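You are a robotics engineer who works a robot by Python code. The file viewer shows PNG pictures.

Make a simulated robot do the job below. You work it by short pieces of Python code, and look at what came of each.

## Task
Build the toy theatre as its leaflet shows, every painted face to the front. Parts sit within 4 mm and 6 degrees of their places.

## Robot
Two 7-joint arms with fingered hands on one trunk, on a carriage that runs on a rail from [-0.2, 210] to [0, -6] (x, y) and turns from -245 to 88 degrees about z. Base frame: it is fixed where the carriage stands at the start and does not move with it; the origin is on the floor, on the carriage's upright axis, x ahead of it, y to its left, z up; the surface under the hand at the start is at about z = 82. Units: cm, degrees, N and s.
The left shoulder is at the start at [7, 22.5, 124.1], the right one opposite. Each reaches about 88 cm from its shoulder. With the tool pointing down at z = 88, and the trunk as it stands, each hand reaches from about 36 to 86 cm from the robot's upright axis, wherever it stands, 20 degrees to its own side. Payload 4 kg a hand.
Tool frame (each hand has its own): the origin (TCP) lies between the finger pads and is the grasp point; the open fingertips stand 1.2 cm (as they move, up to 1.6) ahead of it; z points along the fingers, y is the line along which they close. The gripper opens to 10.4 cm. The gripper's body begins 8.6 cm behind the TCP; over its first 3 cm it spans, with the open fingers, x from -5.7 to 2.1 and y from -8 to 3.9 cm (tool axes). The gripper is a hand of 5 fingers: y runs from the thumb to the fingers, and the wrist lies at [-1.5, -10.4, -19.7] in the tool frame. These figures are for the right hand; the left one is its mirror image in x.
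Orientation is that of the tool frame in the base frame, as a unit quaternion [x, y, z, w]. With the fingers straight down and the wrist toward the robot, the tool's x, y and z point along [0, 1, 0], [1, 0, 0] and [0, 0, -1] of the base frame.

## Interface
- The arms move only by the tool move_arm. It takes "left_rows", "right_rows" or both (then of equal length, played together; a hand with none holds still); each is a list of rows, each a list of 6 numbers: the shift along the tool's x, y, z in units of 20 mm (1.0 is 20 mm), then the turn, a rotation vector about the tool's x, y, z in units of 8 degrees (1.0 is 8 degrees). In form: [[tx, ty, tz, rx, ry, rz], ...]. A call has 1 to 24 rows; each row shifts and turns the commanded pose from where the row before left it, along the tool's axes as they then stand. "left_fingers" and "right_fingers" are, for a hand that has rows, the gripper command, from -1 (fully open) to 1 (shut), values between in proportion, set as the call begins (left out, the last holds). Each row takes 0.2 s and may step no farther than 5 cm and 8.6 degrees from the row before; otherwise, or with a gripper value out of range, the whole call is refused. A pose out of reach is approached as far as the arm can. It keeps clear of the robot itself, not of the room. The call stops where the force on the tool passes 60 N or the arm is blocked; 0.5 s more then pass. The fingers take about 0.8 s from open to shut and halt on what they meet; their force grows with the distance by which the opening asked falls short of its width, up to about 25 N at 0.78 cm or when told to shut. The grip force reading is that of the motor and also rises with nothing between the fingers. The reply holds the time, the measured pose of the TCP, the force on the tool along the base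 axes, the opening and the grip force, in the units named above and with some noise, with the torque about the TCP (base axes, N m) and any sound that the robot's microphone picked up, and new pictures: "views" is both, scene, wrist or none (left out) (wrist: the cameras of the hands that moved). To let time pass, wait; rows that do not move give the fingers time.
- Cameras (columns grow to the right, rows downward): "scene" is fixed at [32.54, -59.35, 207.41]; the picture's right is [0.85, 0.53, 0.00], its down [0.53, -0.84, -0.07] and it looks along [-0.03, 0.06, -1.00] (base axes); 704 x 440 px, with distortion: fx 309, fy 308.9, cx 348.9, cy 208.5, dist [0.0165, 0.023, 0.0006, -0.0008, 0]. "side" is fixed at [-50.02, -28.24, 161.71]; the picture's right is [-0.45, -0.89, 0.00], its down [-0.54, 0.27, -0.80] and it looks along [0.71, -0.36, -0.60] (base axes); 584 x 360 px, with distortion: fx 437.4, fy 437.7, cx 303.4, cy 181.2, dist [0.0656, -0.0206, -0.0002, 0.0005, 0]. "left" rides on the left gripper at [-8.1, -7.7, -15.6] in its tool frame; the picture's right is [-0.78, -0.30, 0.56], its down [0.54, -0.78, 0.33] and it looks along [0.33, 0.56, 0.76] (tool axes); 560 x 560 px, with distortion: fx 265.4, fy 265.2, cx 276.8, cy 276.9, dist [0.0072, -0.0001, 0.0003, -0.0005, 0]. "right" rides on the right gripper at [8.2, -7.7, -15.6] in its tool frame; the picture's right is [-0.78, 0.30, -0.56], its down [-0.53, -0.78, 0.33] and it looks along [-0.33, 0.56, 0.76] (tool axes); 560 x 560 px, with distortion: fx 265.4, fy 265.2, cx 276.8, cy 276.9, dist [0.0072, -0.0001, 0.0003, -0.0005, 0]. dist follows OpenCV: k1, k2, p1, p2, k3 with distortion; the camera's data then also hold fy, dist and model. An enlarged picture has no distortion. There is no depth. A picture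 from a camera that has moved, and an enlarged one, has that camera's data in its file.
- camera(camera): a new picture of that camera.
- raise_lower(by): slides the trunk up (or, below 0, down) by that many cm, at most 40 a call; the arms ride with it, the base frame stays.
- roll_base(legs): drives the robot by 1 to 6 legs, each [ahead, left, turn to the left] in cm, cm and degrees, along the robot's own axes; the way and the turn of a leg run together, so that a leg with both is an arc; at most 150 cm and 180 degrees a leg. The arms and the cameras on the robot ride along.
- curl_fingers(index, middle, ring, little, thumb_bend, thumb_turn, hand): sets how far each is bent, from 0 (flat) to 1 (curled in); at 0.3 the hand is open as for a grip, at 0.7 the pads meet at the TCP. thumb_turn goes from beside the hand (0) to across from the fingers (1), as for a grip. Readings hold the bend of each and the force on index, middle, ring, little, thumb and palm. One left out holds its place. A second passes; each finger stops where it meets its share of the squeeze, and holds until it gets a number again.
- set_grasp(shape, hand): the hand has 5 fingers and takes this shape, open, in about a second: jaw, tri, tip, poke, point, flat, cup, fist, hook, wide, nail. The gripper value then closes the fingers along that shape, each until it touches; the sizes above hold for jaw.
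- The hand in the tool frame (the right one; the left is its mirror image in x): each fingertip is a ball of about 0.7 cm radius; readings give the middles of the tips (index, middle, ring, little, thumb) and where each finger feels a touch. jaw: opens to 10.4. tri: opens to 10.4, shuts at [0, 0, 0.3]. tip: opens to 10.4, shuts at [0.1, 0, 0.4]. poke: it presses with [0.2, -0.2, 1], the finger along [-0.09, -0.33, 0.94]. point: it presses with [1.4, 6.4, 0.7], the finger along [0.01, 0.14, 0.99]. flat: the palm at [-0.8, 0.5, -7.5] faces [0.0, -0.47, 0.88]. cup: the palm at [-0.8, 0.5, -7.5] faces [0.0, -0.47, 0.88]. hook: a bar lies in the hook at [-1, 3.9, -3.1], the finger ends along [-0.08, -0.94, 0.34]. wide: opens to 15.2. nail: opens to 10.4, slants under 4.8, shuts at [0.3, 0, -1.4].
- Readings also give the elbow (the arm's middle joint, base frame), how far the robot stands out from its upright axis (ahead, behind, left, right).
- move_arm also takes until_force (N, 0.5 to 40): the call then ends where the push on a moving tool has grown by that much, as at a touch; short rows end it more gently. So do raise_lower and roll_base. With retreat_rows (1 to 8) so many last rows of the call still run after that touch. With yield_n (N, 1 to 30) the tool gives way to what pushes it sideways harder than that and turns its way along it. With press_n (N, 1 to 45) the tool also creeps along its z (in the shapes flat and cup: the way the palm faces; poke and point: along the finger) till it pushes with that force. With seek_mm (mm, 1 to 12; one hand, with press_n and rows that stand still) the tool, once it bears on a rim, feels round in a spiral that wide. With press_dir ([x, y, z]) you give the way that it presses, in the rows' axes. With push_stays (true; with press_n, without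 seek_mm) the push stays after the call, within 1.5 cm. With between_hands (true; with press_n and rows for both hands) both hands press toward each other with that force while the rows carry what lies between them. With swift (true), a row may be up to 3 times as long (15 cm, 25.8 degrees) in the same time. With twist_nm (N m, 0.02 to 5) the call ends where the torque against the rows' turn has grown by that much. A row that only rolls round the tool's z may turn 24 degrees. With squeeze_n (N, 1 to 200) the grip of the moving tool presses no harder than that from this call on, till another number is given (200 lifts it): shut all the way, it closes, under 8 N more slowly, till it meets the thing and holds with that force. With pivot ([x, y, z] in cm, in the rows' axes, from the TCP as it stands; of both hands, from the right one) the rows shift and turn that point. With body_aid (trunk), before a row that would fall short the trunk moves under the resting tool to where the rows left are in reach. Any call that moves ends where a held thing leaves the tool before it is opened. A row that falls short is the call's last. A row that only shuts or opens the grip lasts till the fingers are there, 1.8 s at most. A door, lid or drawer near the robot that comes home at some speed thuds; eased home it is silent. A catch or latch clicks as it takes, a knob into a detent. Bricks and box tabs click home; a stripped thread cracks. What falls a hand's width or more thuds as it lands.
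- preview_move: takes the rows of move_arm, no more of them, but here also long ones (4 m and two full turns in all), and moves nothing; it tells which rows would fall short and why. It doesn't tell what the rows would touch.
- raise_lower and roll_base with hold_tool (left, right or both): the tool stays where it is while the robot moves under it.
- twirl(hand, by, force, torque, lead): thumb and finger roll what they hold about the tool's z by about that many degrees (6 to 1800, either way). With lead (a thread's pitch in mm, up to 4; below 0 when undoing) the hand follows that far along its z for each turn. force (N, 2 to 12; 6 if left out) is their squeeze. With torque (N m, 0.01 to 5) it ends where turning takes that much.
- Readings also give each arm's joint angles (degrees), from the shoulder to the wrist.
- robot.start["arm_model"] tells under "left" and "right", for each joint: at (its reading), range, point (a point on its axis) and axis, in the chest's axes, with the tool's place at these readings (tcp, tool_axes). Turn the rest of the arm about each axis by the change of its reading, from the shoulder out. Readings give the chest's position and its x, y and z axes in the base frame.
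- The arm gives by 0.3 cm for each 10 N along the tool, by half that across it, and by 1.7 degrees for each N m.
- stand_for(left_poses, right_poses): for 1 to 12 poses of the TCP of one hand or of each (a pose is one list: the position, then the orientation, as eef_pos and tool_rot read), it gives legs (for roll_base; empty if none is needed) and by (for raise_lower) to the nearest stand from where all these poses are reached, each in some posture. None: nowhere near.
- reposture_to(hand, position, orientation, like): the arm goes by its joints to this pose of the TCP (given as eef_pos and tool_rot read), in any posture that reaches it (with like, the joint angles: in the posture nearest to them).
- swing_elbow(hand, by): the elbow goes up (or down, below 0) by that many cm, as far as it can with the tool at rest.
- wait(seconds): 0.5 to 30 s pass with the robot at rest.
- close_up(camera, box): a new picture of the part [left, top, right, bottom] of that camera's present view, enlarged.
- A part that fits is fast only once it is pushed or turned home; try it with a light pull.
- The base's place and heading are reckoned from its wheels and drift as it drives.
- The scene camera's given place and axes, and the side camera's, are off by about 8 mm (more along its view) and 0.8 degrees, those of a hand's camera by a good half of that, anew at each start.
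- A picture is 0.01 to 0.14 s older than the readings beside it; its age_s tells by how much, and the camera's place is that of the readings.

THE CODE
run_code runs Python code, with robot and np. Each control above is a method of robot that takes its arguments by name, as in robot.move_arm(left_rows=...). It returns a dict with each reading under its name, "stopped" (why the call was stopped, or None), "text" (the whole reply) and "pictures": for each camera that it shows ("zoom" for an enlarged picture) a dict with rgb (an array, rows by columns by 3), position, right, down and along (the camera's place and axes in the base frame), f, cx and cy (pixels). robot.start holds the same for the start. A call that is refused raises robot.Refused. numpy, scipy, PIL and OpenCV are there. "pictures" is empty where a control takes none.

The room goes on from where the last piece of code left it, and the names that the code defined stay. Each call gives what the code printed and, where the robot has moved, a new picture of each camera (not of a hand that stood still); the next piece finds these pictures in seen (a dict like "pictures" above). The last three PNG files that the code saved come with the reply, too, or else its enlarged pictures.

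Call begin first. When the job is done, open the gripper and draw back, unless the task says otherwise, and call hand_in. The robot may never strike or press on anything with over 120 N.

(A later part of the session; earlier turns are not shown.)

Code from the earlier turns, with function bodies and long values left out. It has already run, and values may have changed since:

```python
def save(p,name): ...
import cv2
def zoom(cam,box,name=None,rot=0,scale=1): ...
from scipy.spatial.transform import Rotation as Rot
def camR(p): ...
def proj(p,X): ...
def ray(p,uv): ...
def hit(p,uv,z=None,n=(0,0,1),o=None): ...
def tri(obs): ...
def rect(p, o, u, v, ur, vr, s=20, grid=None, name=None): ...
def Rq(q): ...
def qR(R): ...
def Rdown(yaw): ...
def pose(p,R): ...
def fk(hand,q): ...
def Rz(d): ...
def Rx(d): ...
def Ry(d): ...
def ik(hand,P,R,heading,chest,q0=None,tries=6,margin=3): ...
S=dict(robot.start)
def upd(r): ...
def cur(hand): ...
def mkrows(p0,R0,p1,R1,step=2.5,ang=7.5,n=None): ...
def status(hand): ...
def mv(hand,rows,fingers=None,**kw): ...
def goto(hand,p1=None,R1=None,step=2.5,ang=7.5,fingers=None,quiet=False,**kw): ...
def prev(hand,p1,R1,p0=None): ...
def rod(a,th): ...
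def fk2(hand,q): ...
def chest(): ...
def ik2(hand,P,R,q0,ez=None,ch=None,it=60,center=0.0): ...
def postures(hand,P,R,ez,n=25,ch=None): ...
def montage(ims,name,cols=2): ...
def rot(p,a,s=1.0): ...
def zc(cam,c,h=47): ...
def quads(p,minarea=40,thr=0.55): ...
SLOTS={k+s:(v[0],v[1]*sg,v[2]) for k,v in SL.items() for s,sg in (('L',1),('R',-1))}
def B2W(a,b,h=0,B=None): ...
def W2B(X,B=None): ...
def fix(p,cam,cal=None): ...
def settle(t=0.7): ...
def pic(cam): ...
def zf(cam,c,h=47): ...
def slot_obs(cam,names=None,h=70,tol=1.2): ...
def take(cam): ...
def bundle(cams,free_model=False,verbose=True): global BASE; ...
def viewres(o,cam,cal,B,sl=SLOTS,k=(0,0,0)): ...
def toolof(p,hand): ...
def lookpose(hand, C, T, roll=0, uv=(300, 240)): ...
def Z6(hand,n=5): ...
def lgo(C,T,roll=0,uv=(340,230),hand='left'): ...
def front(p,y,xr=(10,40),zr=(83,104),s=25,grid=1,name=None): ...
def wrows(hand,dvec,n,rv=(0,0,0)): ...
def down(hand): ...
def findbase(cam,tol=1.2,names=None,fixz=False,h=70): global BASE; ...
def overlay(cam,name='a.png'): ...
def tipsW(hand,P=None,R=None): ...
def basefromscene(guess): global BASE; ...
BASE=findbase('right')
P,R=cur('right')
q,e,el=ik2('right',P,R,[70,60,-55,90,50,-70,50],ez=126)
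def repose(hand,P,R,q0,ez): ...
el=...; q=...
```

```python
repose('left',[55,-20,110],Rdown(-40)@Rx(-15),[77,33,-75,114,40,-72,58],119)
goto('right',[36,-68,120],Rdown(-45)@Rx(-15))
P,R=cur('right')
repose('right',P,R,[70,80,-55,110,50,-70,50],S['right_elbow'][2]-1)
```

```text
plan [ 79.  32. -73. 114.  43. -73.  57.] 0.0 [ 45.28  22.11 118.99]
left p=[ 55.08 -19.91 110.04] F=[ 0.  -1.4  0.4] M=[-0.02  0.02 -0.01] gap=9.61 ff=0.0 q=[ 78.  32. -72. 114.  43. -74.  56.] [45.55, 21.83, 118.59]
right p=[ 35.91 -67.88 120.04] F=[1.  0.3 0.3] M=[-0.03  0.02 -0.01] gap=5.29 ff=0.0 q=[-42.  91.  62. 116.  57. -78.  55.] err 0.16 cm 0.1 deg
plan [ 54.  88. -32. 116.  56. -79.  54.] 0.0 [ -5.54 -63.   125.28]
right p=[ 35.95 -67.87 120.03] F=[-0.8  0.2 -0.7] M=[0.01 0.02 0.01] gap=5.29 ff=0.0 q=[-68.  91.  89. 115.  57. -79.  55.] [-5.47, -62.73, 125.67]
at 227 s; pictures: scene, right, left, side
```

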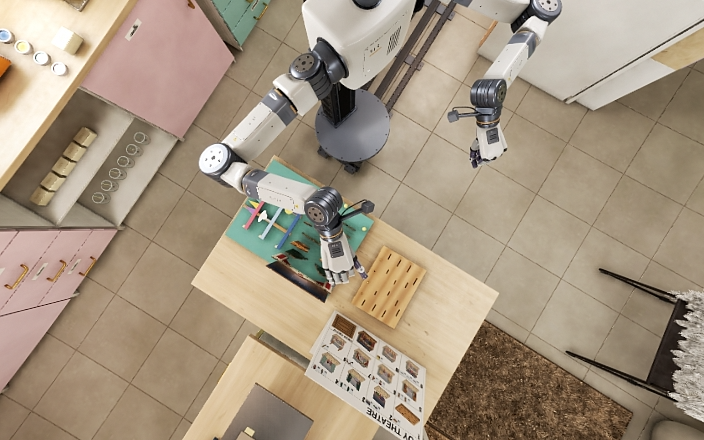

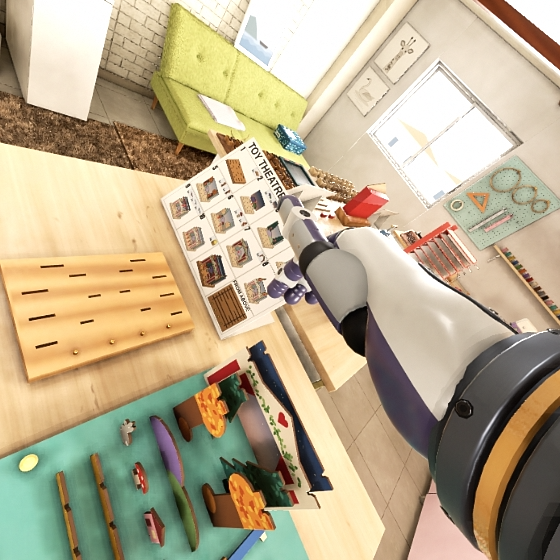

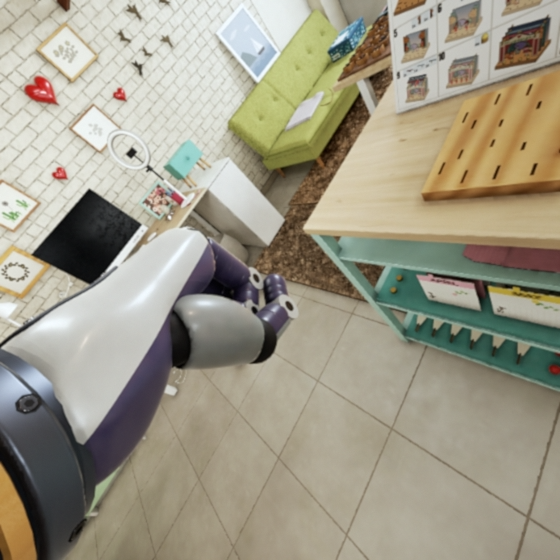

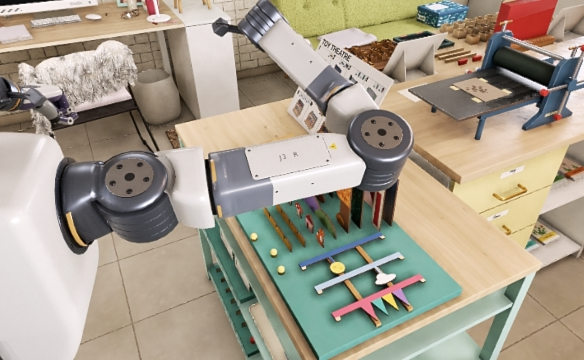

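```python
upd(robot.raise_lower(by=8))
goto('right',[33,-66,126],Rdown(-45)@Rx(-15)); print(S['right_elbow'])
upd(robot.swing_elbow(hand='right',by=-10)); print(status('right'),S['right_elbow'],S['chest position'])
goto('right',[42,-65,120],Rdown(-45)@Rx(-15)); print(S['right_elbow'])
goto('right',[52,-65,114],Rdown(-45)@Rx(-15)); print(S['right_elbow'])
```

```text
right p=[ 33.03 -65.96 126.14] F=[-0.2  0.1  0.3] M=[ 0.01 -0.01  0.02] gap=5.29 ff=0.0 q=[-66.  86.  87. 123.  56. -80.  57.] err 0.15 cm 0.2 deg
[-8.45, -62.39, 131.89]
right p=[ 33.08 -65.97 126.11] F=[-1.3 -0.3  0.6] M=[ 0.02 -0.01  0.01] gap=5.29 ff=0.1 q=[ 17.  69.  18. 123.  46. -97.  43.] [-2.58, -61.56, 121.54] [-0.03, -5.93, 132.37]
right p=[ 41.98 -64.95 120.01] F=[0.2 0.  0.4] M=[-0.03 -0.01  0.01] gap=5.29 ff=0.0 q=[ 33.  61. -10. 114.  32. -91.  47.] err 0.05 cm 0.1 deg
[3.49, -60.89, 119.44]
right p=[ 51.88 -64.84 113.79] F=[-0.3  0.1 -0.6] M=[-0.02  0.01 -0.03] gap=5.29 ff=0.1 q=[ 43.  46. -23.  96.  20. -83.  45.] err 0.29 cm 0.2 deg
[11.34, -57.34, 116.22]
at 235 s; pictures: scene, right, left, side
```

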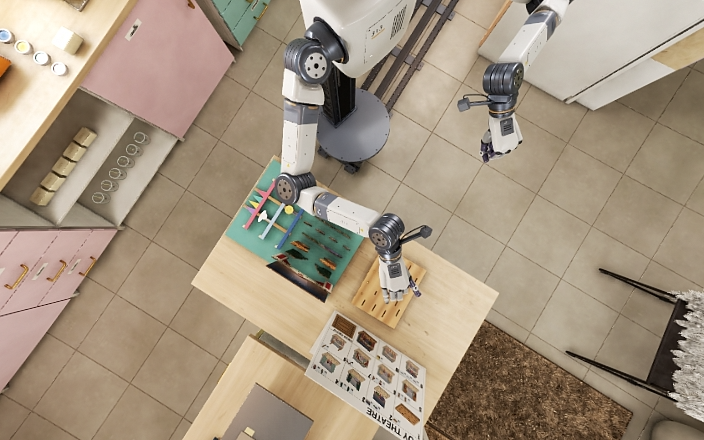

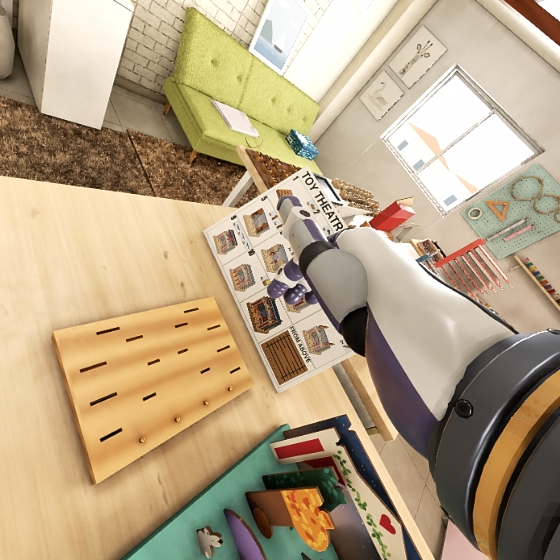

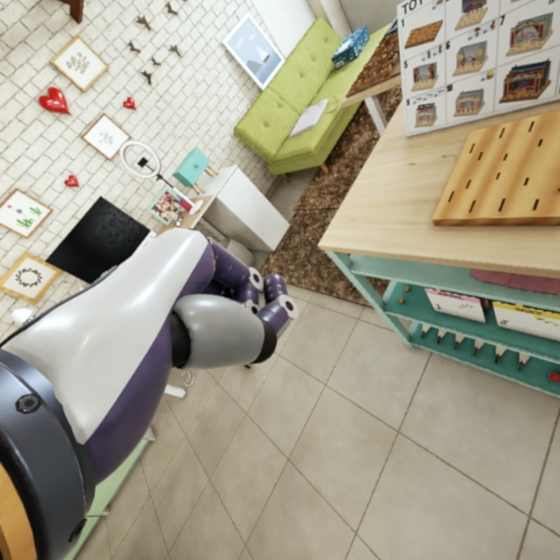

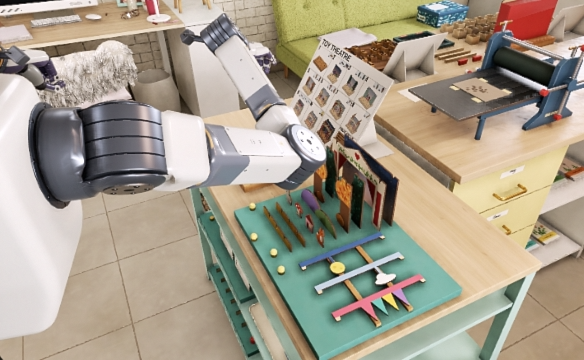

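```python
upd(robot.swing_elbow(hand='right',by=9)); upd(robot.raise_lower(by=-16)); print(status('right'),S['right_elbow'],S['chest position'])
Rh=Rdown(-66)@Rx(-25)@Ry(8)
upd(robot.curl_fingers(index=0.44,middle=0.49,ring=0.535,little=0.3,hand='right')); settle(); print(S['right_fingertips'],S['right_bend'])
BASE=findbase('right')
t=tipsW('right',np.zeros(3),Rh)@Rz(BASE[3]); print(t)
Ph=B2W(-1.2,-14.3,-0.8)-tipsW('right',np.zeros(3),Rh)[:3].mean(0); print(Ph,prev('right',Ph,Rh))
```

```text
right p=[ 51.74 -64.94  97.92] F=[-0.1 -0.5  0.1] M=[0.02 0.01 0.02] gap=5.29 ff=0.1 q=[ 62.  61. -56.  96.  32. -74.  63.] [8.94, -61.53, 108.88] [-0.07, -5.97, 116.42]
[[0.64, 4.12, 0.35], [-1.14, 3.44, 0.3], [-2.85, 3.03, 0.03], [-4.71, 5.65, -1.79], [4.05, 5.68, -4.73]] [0.44, 0.49, 0.53, 0.3, 0.33, 0.15]
right 14 slots: base [ 58.01 -70.75  84.53   1.74] rms 0.09 mm
[[ 2.09 -3.3   1.51]
 [ 0.25 -3.48  1.04]
 [-1.5  -3.78  0.89]
 [-2.79 -6.16  3.4 ]
 [ 4.21 -1.44  7.16]]
[ 56.86 -81.57  82.58] every row is in reach
right fingertips at the last pose, as now bent (base frame): [[59.1, -84.8, 84.0], [57.3, -85.0, 83.5], [55.5, -85.3, 83.5], [54.3, -87.8, 85.9], [61.1, -82.9, 89.7]]
at 240 s; pictures: scene, right, left, side, 429_zoom.png, 430_zoom.png, 431_zoom.png
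```

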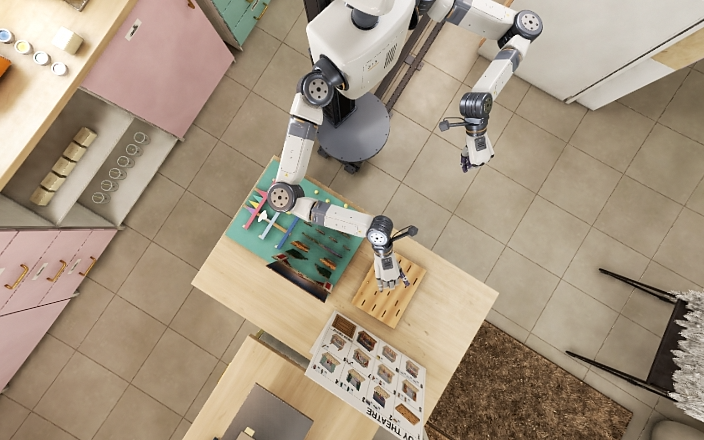

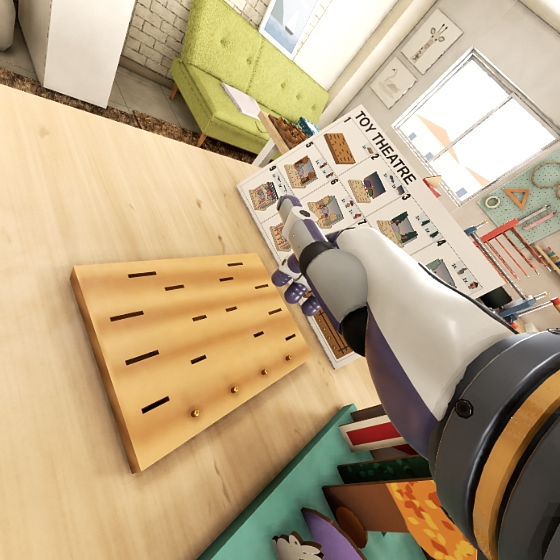

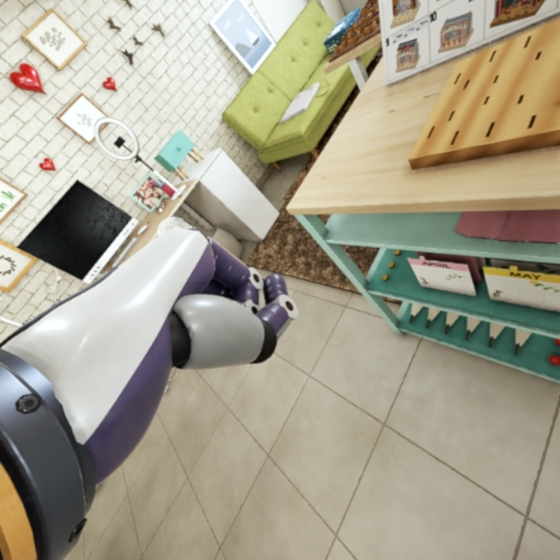

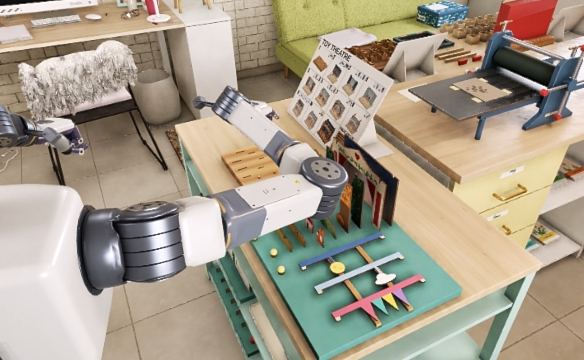

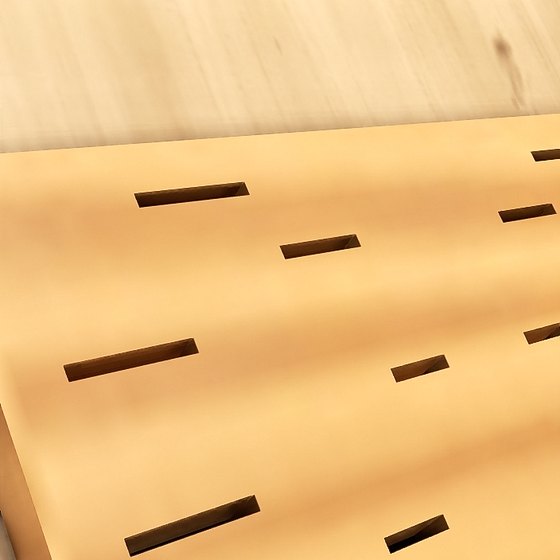

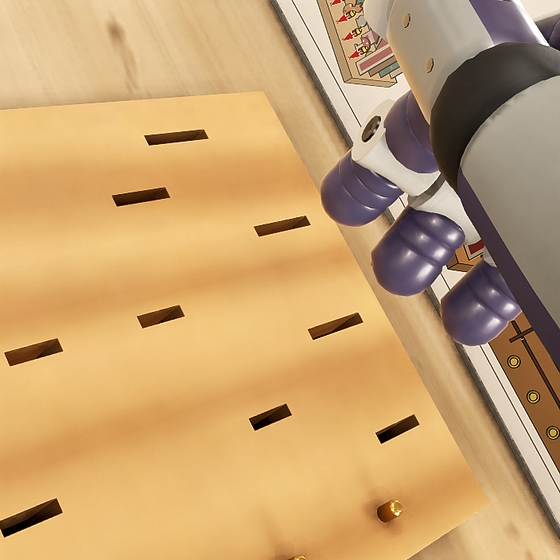

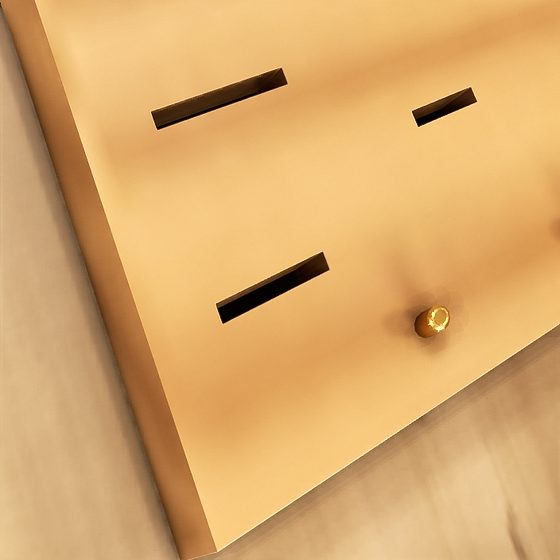

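```python
Rh=Rdown(-60)@Rx(-25)@Ry(3)
upd(robot.curl_fingers(little=0.55,hand='right')); settle()
t=tipsW('right',np.zeros(3),Rh)@Rz(BASE[3]); print(t)
Ph=B2W(-1.2,-14.3,-0.9)-tipsW('right',np.zeros(3),Rh)[:3].mean(0)
goto('right',Ph+[0,0,6],Rh); print(S['right_elbow']); goto('right',Ph,Rh,step=0.4,until_force=4); print(S['right_elbow'])
mv('right',wrows('right',[-0.5,6.0,0],15),until_force=12); print(status('right'),S['right_finger forces'])
P,R=cur('right'); goto('right',P+[0,-0.8,0],R,step=0.4); goto('right',P+[0,-0.8,5],R)
goto('right',[53,-62,98],Rdown(-35)@Rx(-10))
settle(); basefromscene([57.5,-65.5,84.5,0]); BASE=findbase('right')
```

```text
[[ 2.41 -3.1   1.45]
 [ 0.56 -3.41  1.13]
 [-1.17 -3.83  1.12]
 [-3.32 -4.26  2.11]
 [ 4.79 -0.9   6.87]]
right p=[ 56.43 -81.62  88.42] F=[ 0.2  0.2 -0.2] M=[-0.01  0.    0.  ] gap=4.89 ff=0.0 q=[ 58.  47. -55.  55.  12. -48.  70.] err 0.12 cm 0.3 deg
[15.14, -58.23, 104.83]
right p=[ 56.65 -81.75  82.33] F=[ 0.7 -0.3 -0.7] M=[ 0.02 -0.01  0.03] gap=4.89 ff=0.0 q=[ 56.  43. -57.  47.   6. -41.  78.] err 0.16 cm 0.3 deg
[16.14, -56.29, 102.72]
right p=[ 56.14 -75.65  82.45] F=[ 1.  -1.4  1. ] M=[-0.03  0.01 -0.06] gap=5.05 ff=0.1 q=[ 51.  46. -58.  63.   4. -53.  84.] [1.9, 0.0, 0.0, 0.1, 0.0, 0.0]
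right p=[ 56.13 -76.55  82.52] F=[0.3 0.8 0.7] M=[ 0.    0.03 -0.03] gap=4.87 ff=0.1 q=[ 52.  46. -57.  62.   4. -52.  83.] err 0.12 cm 0.1 deg
right p=[ 56.29 -76.37  87.38] F=[ 0.2  0.6 -1. ] M=[-0.03 -0.01  0.  ] gap=4.83 ff=0.1 q=[ 54.  49. -55.  67.   8. -57.  78.] err 0.18 cm 0.1 deg
right p=[ 52.8  -62.11  98.14] F=[-0.2  0.   0.8] M=[-0.03  0.02 -0.01] gap=4.83 ff=0.0 q=[ 64.  60. -55.  95.  42. -72.  52.] err 0.27 cm 0.2 deg
10 scene guess [ 57.49 -65.01  84.5    4.  ]
right 14 slots: base [ 57.49 -65.02  84.55   3.64] rms 0.10 mm
at 256 s; pictures: scene, right, side, 446_zoom.png, 447_zoom.png, 448_zoom.png
```

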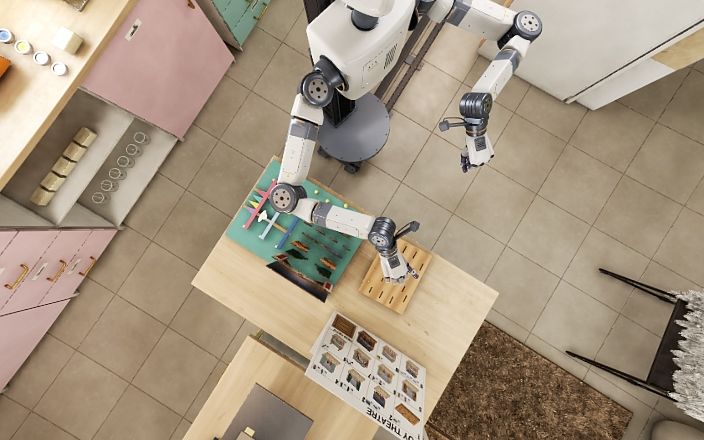

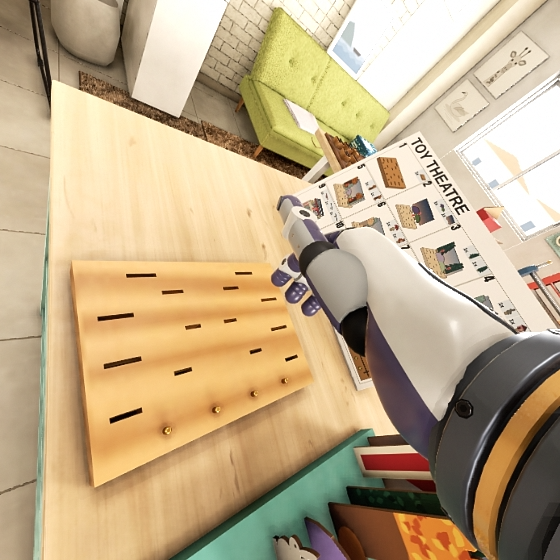

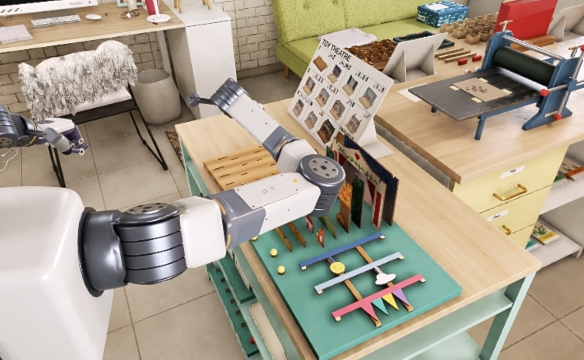

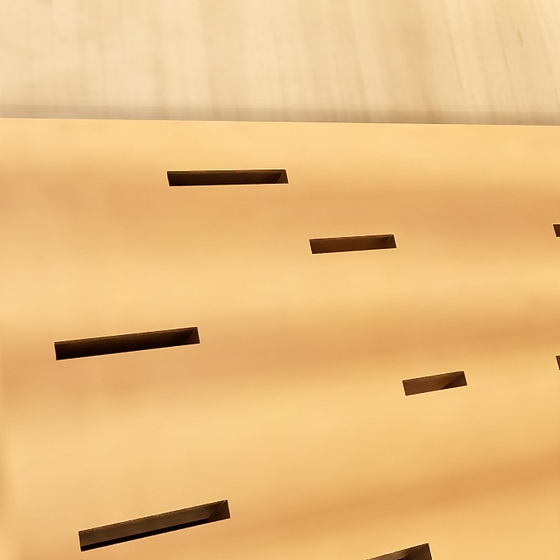

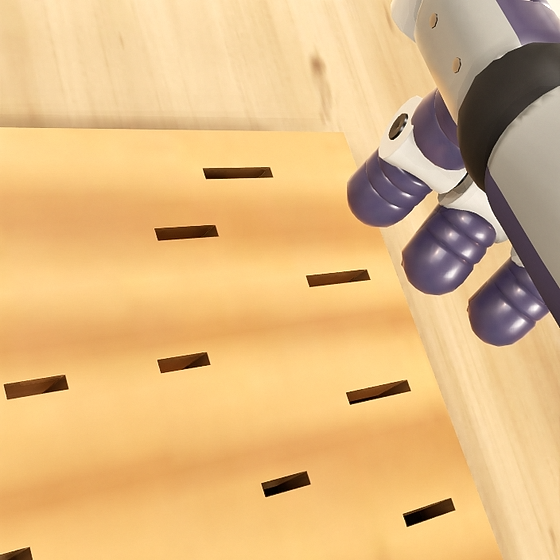

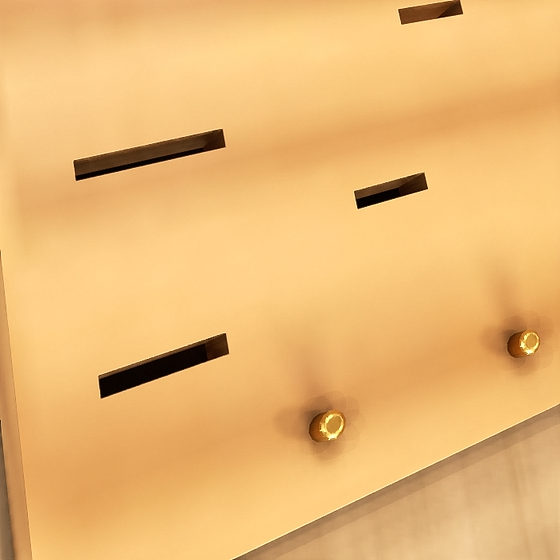

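```python
Rh=Rdown(-14)@Rx(-18)@Ry(5)
upd(robot.curl_fingers(index=0.53,middle=0.505,ring=0.45,little=0.3,hand='right')); settle()
t=tipsW('right',np.zeros(3),Rh)@Rz(BASE[3]); print(t)
Ph=B2W(9.8,-1.8,-0.9)-tipsW('right',np.zeros(3),Rh)[:3].mean(0); print(prev('right',Ph,Rh))
goto('right',Ph+[0,0,6],Rh); print(S['right_elbow']); goto('right',Ph,Rh,step=0.4,until_force=4); print(S['right_elbow'])
mv('right',wrows('right',[-5.1,-0.2,0],13,rv=(0,0,-3)),until_force=12); print(status('right'),S['right_finger forces'],S['right_elbow'])
P,R=cur('right'); goto('right',P+[0.8,0,0],R,step=0.4); goto('right',P+[0.8,0,7],R)
upd(robot.raise_lower(by=6))
goto('right',[50,-61,103],Rdown(-25)@Rx(-5)); print(S['right_elbow'],S['chest position'])
settle(); basefromscene([53,-65,84.5,0]); BASE=findbase('right')
```

```text
[[ 3.02 -0.31  0.59]
 [ 2.83 -2.03  0.6 ]
 [ 2.91 -3.82  1.02]
 [ 2.81 -5.98  2.72]
 [ 4.75  2.29  6.57]]
every row is in reach
right fingertips at the last pose, as now bent (base frame): [[67.4, -64.2, 83.5], [67.3, -65.9, 83.4], [67.5, -67.7, 83.9], [67.6, -69.9, 85.6], [69.0, -61.6, 89.4]]
right p=[ 64.43 -64.08  88.9 ] F=[ 1.1  0.1 -0.4] M=[ 0.   -0.01 -0.01] gap=5.22 ff=0.1 q=[ 61.  45. -57.  59.  65. -34.   8.] err 0.27 cm 0.4 deg
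[16.45, -57.84, 104.89]
right p=[ 64.15 -64.38  82.75] F=[-0.1 -0.9  0.1] M=[ 0.   -0.02  0.01] gap=5.22 ff=0.0 q=[ 57.  42. -56.  52.  68. -28.   2.] err 0.25 cm 0.4 deg
[17.17, -56.08, 103.0]
right p=[ 59.3  -64.53  82.86] F=[ 3.  -0.4 -0.2] M=[0.   0.03 0.03] gap=5.26 ff=1.5 q=[ 50.  51. -54.  69.  54. -29.  21.] [0.3, 1.3, 1.0, 0.0, 0.1, 0.0] [11.53, -58.91, 102.54]
right p=[ 59.88 -64.57  82.87] F=[-1.4 -0.7 -0.1] M=[0.04 0.04 0.02] gap=5.21 ff=0.0 q=[ 51.  50. -54.  67.  54. -29.  20.] err 0.22 cm 0.3 deg
right p=[ 60.13 -64.49  89.96] F=[ 0.3 -0.4  0.2] M=[-0.02  0.01  0.  ] gap=5.20 ff=0.0 q=[ 56.  53. -54.  72.  56. -37.  21.] err 0.11 cm 0.4 deg
right p=[ 50.03 -61.12 102.99] F=[0.  0.  0.5] M=[-0.01 -0.02  0.02] gap=5.20 ff=0.0 q=[ 61.  64. -52.  97.  53. -69.  40.] err 0.12 cm 0.1 deg
[7.09, -62.26, 115.25] [-0.03, -5.99, 122.17]
11 scene guess [ 52.74 -64.94  84.5    1.  ]
right 14 slots: base [ 52.71 -64.96  84.56   1.14] rms 0.08 mm
at 272 s; pictures: scene, right, left, side, 464_zoom.png, 465_zoom.png, 466_zoom.png
```

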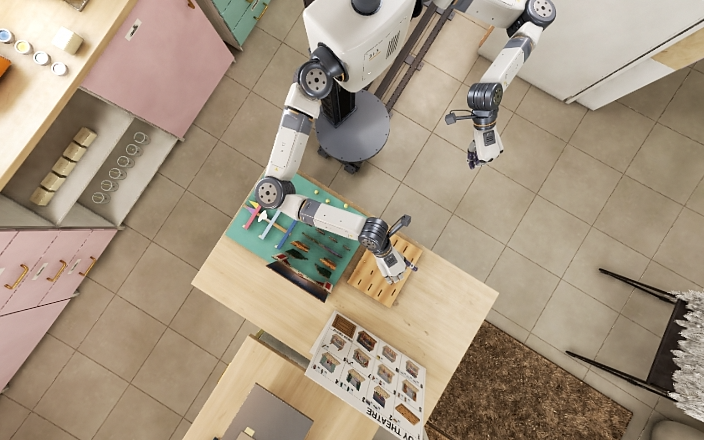

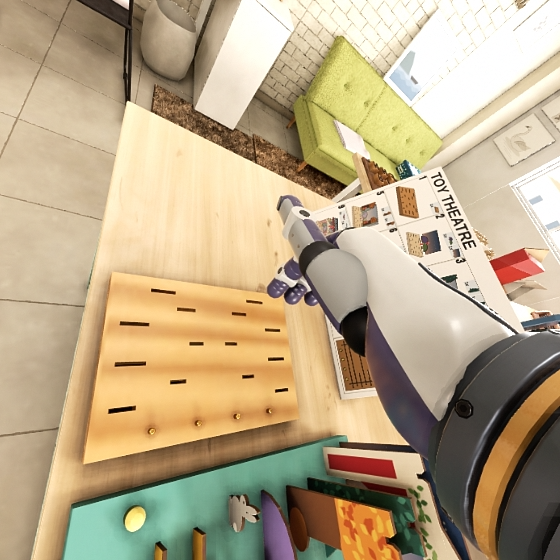

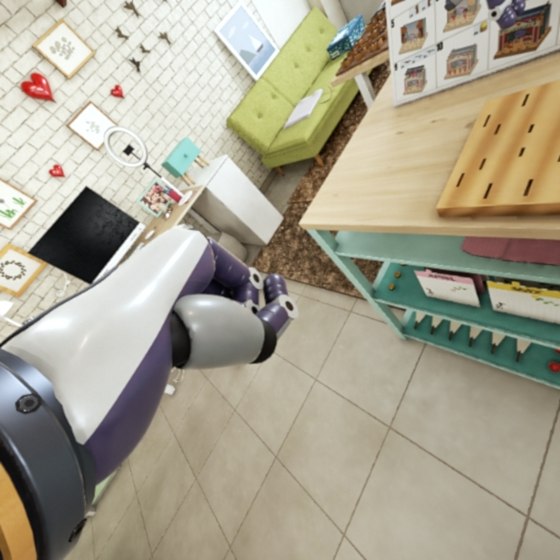

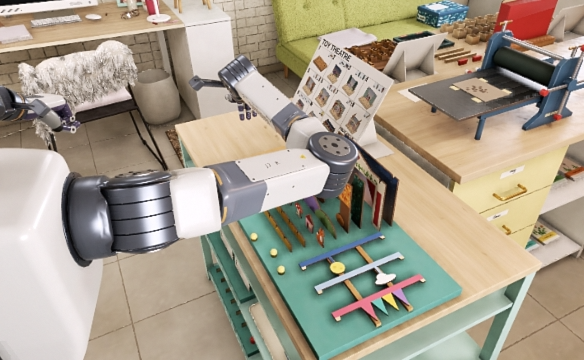

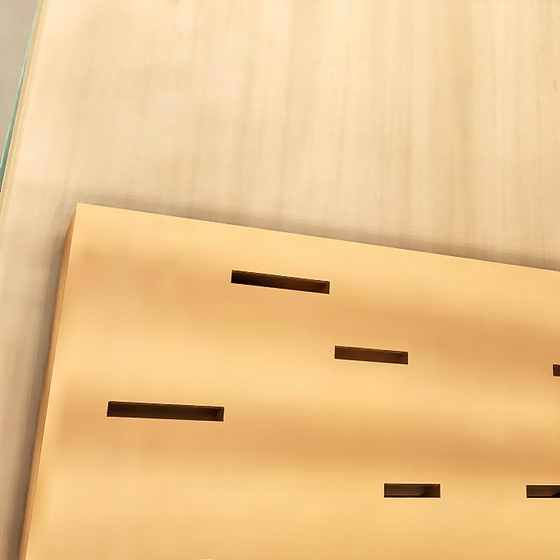

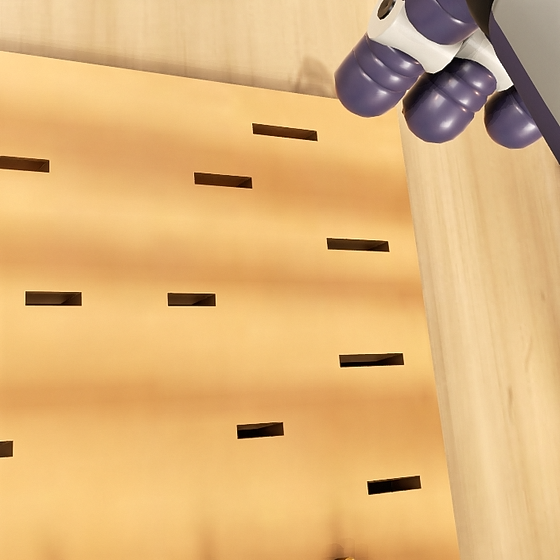

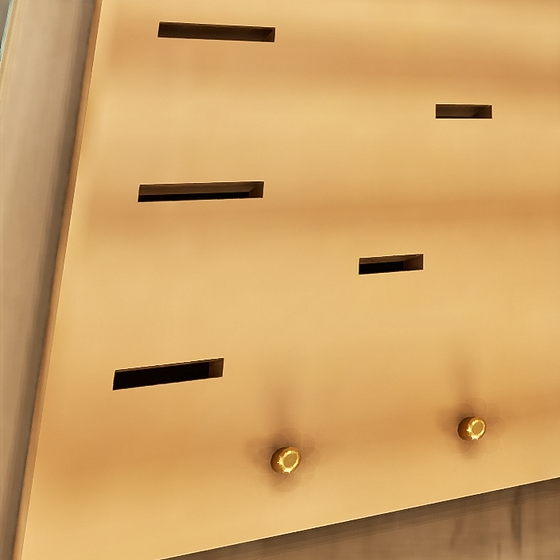

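```python
goto('right',[40,-68,112],Rdown(-60))
upd(robot.set_grasp(shape='tri',hand='right'))
goto('right',[27.4,-86.3,107],Rdown(-90),fingers=0.72); settle(); print(S['right_finger_gap'],S['right_fingertips'],S['right_elbow'])
def zat(cam,X,rad):   # zoom covering radius rad (cm) about world point X
    p=pic(cam); c=proj(p,X)[0]; d=(np.asarray(X)-p['position'])@p['along']; H=p['rgb'].shape[0]
    cosang=d/np.linalg.norm(np.asarray(X)-p['position'])
    return zf(cam,c,min(H/2-1,max(H/12,rad/d*p['f']/cosang)))
z=zat('right',[29,-85,99],10)
a=rect(z,[0,0,99],[1,0,0],[0,-1,0],(18,40),(76,92),s=40,grid=1)
z2=zat('scene',[26,-84,99],12)
b=rect(z2,[0,0,99],[1,0,0],[0,-1,0],(12,40),(72,92),s=30,grid=1)
montage([a,b],'a.png',cols=1)
```

```text
right p=[ 39.94 -67.97 111.99] F=[0.  0.8 0.3] M=[0.   0.03 0.02] gap=5.20 ff=0.1 q=[ 72.  71. -50. 100.  53. -98.  62.] err 0.07 cm 0.1 deg
right p=[ 27.31 -86.29 106.91] F=[-0.5 -0.2  0.6] M=[ 0.01 -0.01 -0.01] gap=1.53 ff=0.1 q=[ 61.  84. -50.  81.  51. -87.  68.] err 0.13 cm 0.5 deg
1.53 [[0.91, 1.35, 0.38], [-0.91, 1.48, 0.4], [-2.47, -0.71, -5.44], [-3.62, -0.78, -6.22], [0.04, -1.63, 0.22]] [-3.04, -63.34, 121.26]
at 278 s; pictures: scene, right, side, a.png
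```

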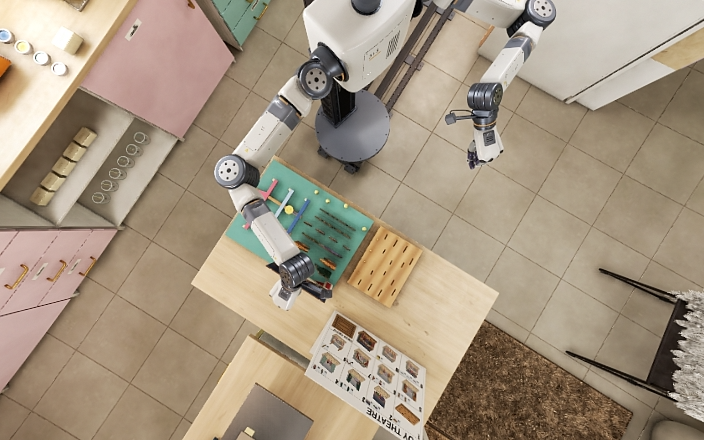

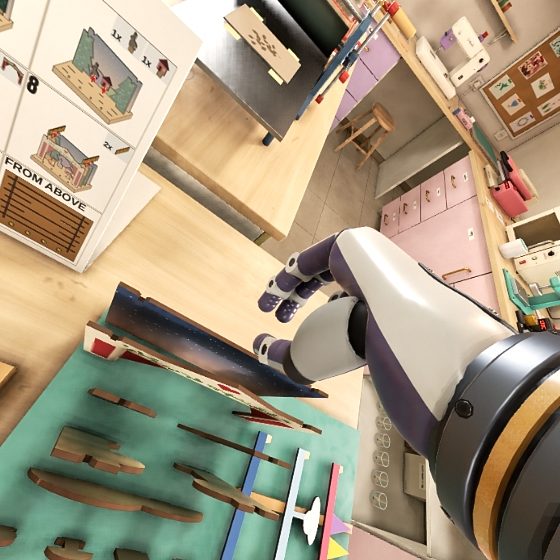

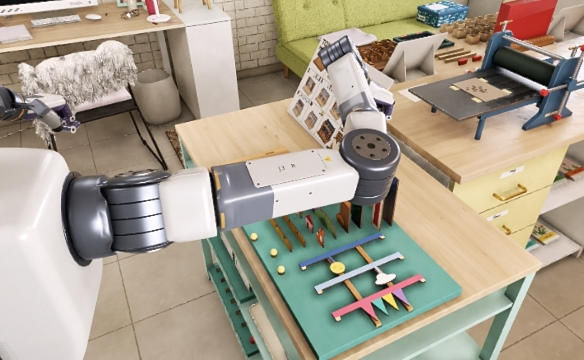

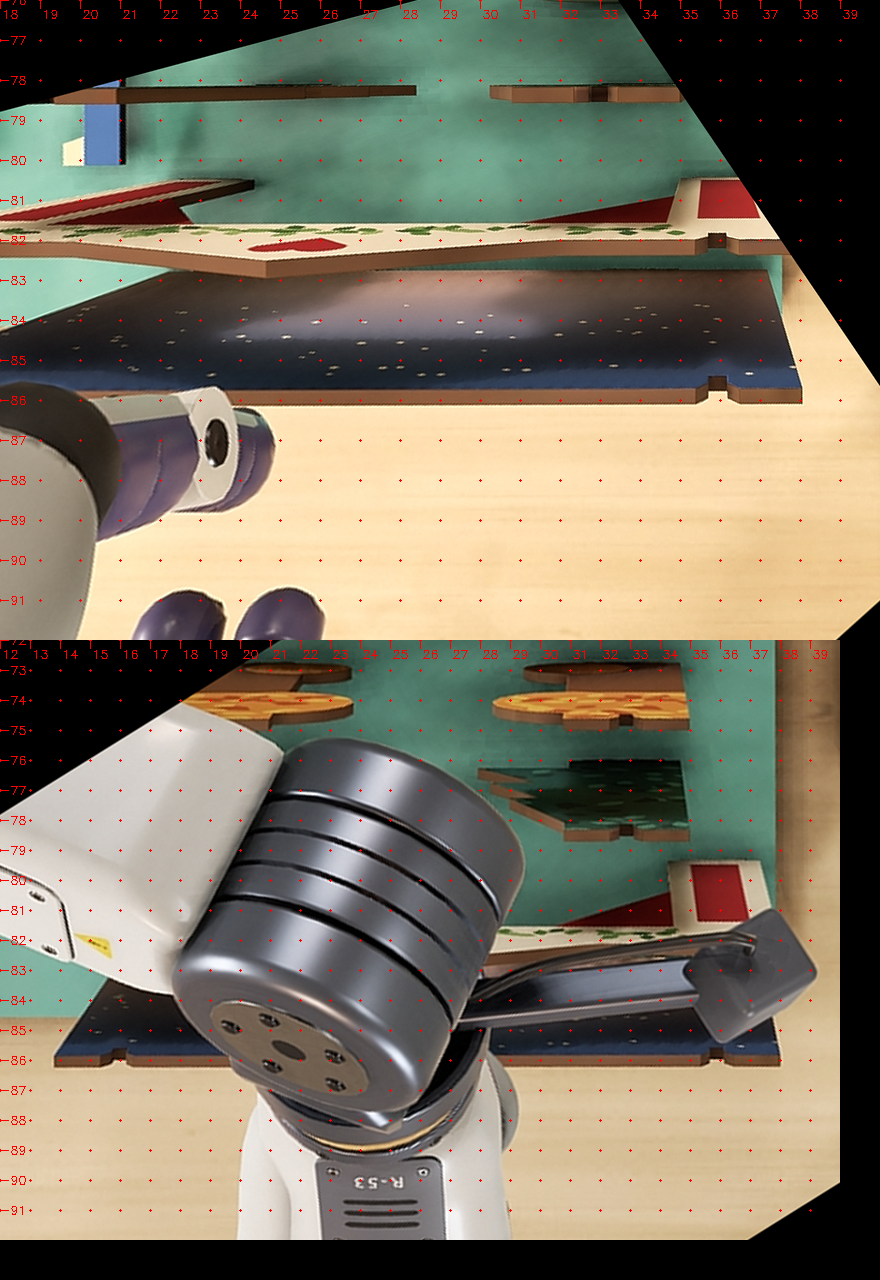

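```python
def fine(hand,P,R,n=2,tol=0.04,tolang=0.15):
    # settle and correct using the noise-free camera pose
    for i in range(n+1):
        settle(0.6); p,r=toolof(robot.camera(camera=hand)['pictures'][hand],hand)
        e=np.asarray(P)-p; ea=np.degrees(Rot.from_matrix(r.T@R).magnitude())
        if (np.linalg.norm(e)<tol and ea<tolang) or i==n: break
        mv(hand,mkrows(p,r,P,R,step=0.5,ang=2))
    return p,r
goto('right',[27.6,-86.0,101.5],Rdown(-90),step=1.5)
print(fine('right',[27.6,-86.0,101.5],Rdown(-90))[0])
goto('right',[27.6,-86.0,98.1],Rdown(-90),step=0.3,until_force=2.5); settle()
print(S['right_finger forces'],S['right_fingertips'])
z=zat('right',cur('right')[0]+[0,1,1],5); save(z,'a.png')
z=zat('side',cur('right')[0],10); save(z,'b.png')
```

```text
right p=[ 27.69 -85.89 101.46] F=[ 0.9 -0.4  0.9] M=[0.01 0.01 0.02] gap=1.53 ff=0.1 q=[ 55.  84. -53.  81.  51. -80.  74.] err 0.15 cm 0.4 deg
[ 27.65 -85.82 101.67]
right p=[ 27.54 -85.94  98.36] F=[-0.4  0.3  0.4] M=[0.01 0.   0.02] gap=1.53 ff=0.0 q=[ 52.  84. -55.  81.  51. -76.  77.] err 0.27 cm 0.3 deg
[0.0, 0.1, 0.0, 0.0, 0.0, 0.1] [[0.91, 1.35, 0.38], [-0.91, 1.48, 0.4], [-2.47, -0.71, -5.44], [-3.62, -0.78, -6.22], [0.04, -1.63, 0.22]]
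at 286 s; pictures: scene, right, side, a.png, b.png
```

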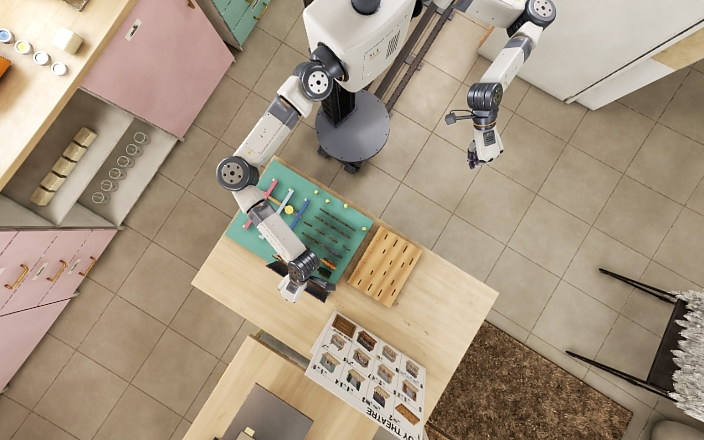

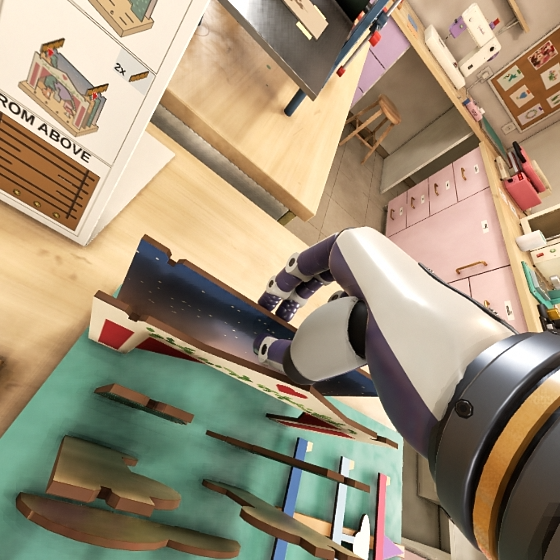

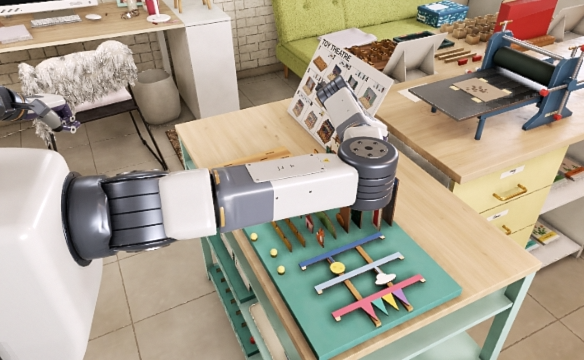

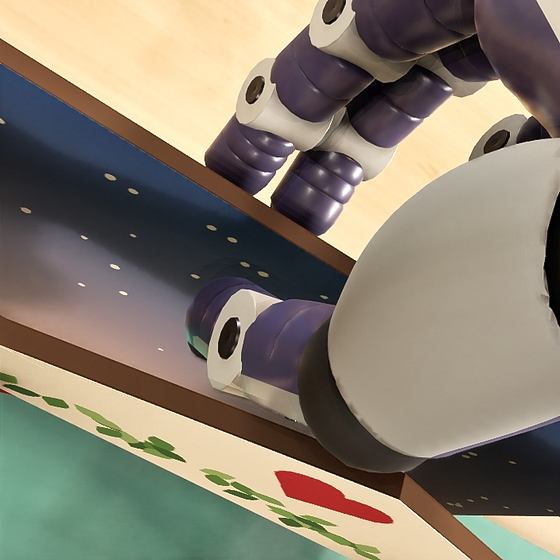

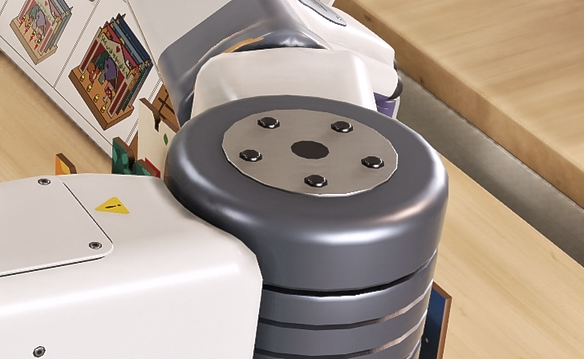

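```python
z=zat('right',cur('right')[0],3.5); Pt,Rt=toolof(z,'right'); print(Pt,cur('right')[0])
im=np.ascontiguousarray(z['rgb']).copy()
for t in np.array(S['right_fingertips'])[[0,1,4]]:
    X=Pt+Rt@t; c=proj(z,X)[0]; d=(X-z['position'])@z['along']; cv2.circle(im,(int(c[0]),int(c[1])),int(0.7/d*z['f']),(0,255,0),1)
for y in (-85.72,-86.08):
    a,b=proj(z,[[24,y,99],[31,y,99]]); cv2.line(im,tuple(int(v) for v in a),tuple(int(v) for v in b),(255,0,0),1)
goto('right',[27.6,-86.0,98.0],Rdown(-90),step=0.3)
mv('right',[[0]*6]*6,fingers=1.0); settle(); print(status('right'),S['right_finger forces'],S['right_fingertips'])
z2=zat('right',cur('right')[0],3.5)
montage([im,z2['rgb']],'a.png')
```

```text
[ 27.6  -85.89  98.28] [ 27.58 -85.94  98.38]
right p=[ 27.72 -85.96  97.99] F=[-1.7  0.1  0.1] M=[ 0.01 -0.04 -0.03] gap=1.53 ff=0.0 q=[ 52.  84. -55.  81.  50. -76.  77.] err 0.13 cm 0.3 deg
right p=[ 27.7  -86.03  97.96] F=[-0.7 -1.  -0.1] M=[-0.04  0.    0.  ] gap=0.12 ff=25.1 q=[ 51.  84. -55.  81.  50. -76.  77.] [12.3, 10.8, 0.0, 0.0, 22.9, 0.0] [[0.51, 0.62, 0.25], [-1.02, 0.67, 0.36], [-2.56, -0.36, -6.52], [-3.69, -0.55, -7.14], [-0.09, -0.72, 0.2]]
at 289 s; pictures: scene, right, side, a.png
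```

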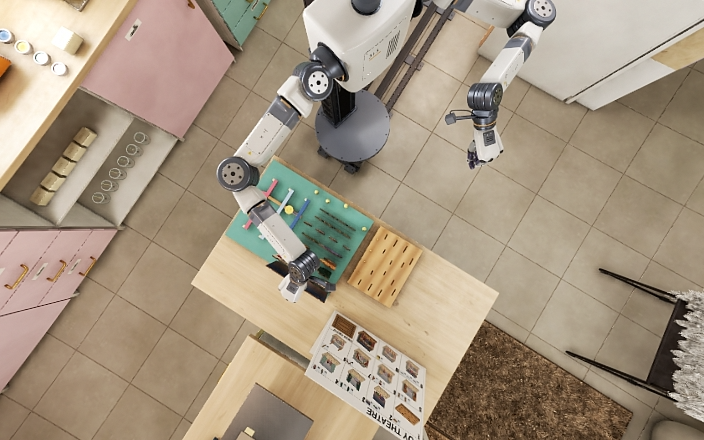

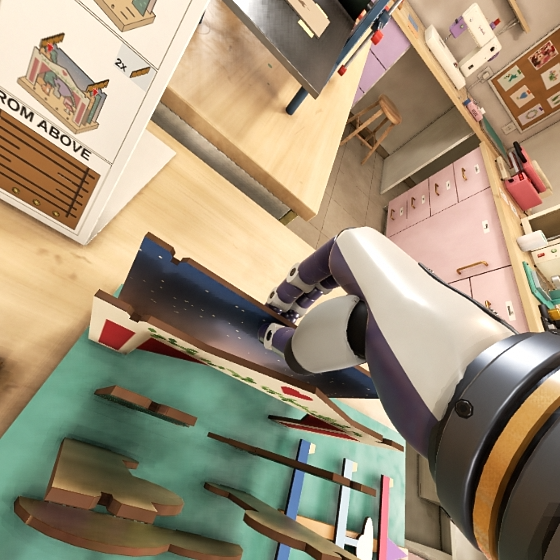

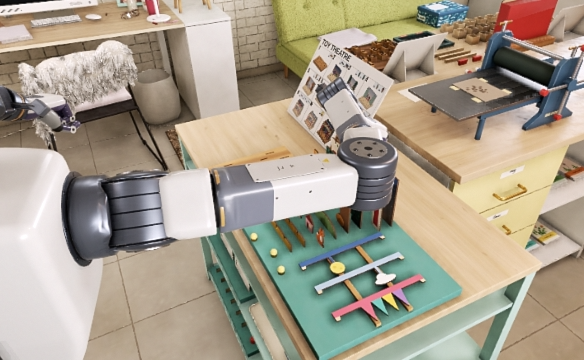

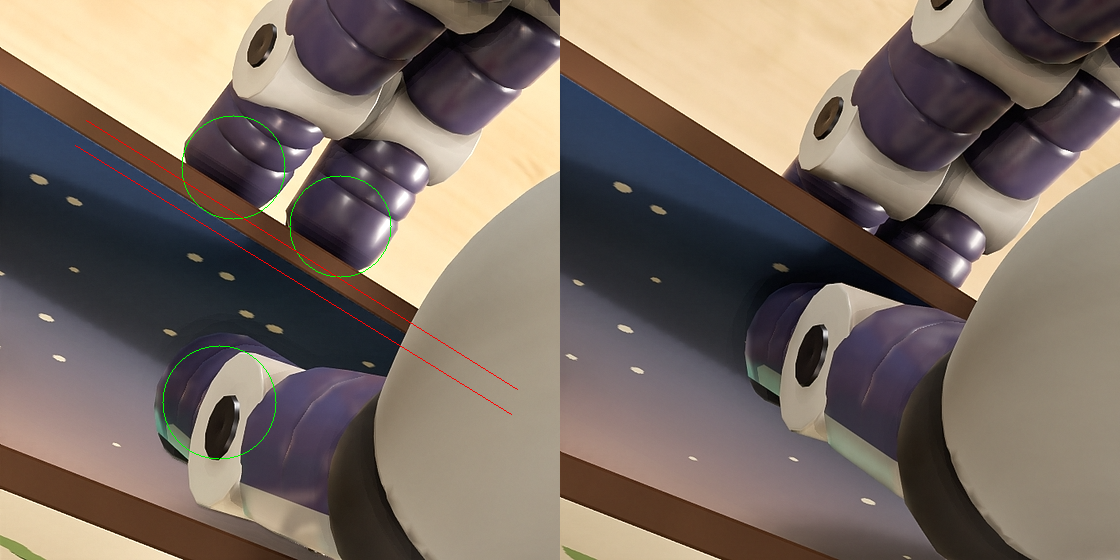

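```python
for i in range(3):
    mv('right',wrows('right',[0,0,0.9],4),until_force=8); print(status('right'),S['right_fingertips'][0],S['right_fingertips'][1],S['right_fingertips'][4])
settle(1.5); print(status('right'))
```

```text
right p=[ 27.74 -86.14  98.85] F=[-1.  -0.3 -0.9] M=[-0.05  0.   -0.01] gap=0.12 ff=25.3 q=[ 52.  84. -54.  81.  51. -77.  76.] [0.51, 0.62, 0.25] [-1.02, 0.67, 0.36] [-0.09, -0.72, 0.2]
right p=[ 27.55 -85.99  99.63] F=[-0.6 -0.5 -1.2] M=[-0.04  0.03  0.01] gap=0.22 ff=24.8 q=[ 53.  84. -54.  81.  51. -78.  75.] [0.51, 0.62, 0.25] [-1.08, 0.56, 0.3] [-0.17, -0.64, 0.17]
right p=[ 27.68 -86.03 100.52] F=[ 0.   0.  -0.7] M=[-0.01 -0.04 -0.01] gap=0.04 ff=24.5 q=[ 54.  84. -53.  81.  51. -79.  74.] [0.47, 0.55, 0.3] [-0.65, 0.6, 0.38] [-0.28, -0.67, 0.24]
right p=[ 27.66 -86.04 100.5 ] F=[-0.2  0.9 -0.8] M=[-0.04 -0.04  0.02] gap=0.00 ff=24.4 q=[ 54.  84. -53.  81.  51. -79.  74.]
at 294 s; pictures: scene, right, side
```

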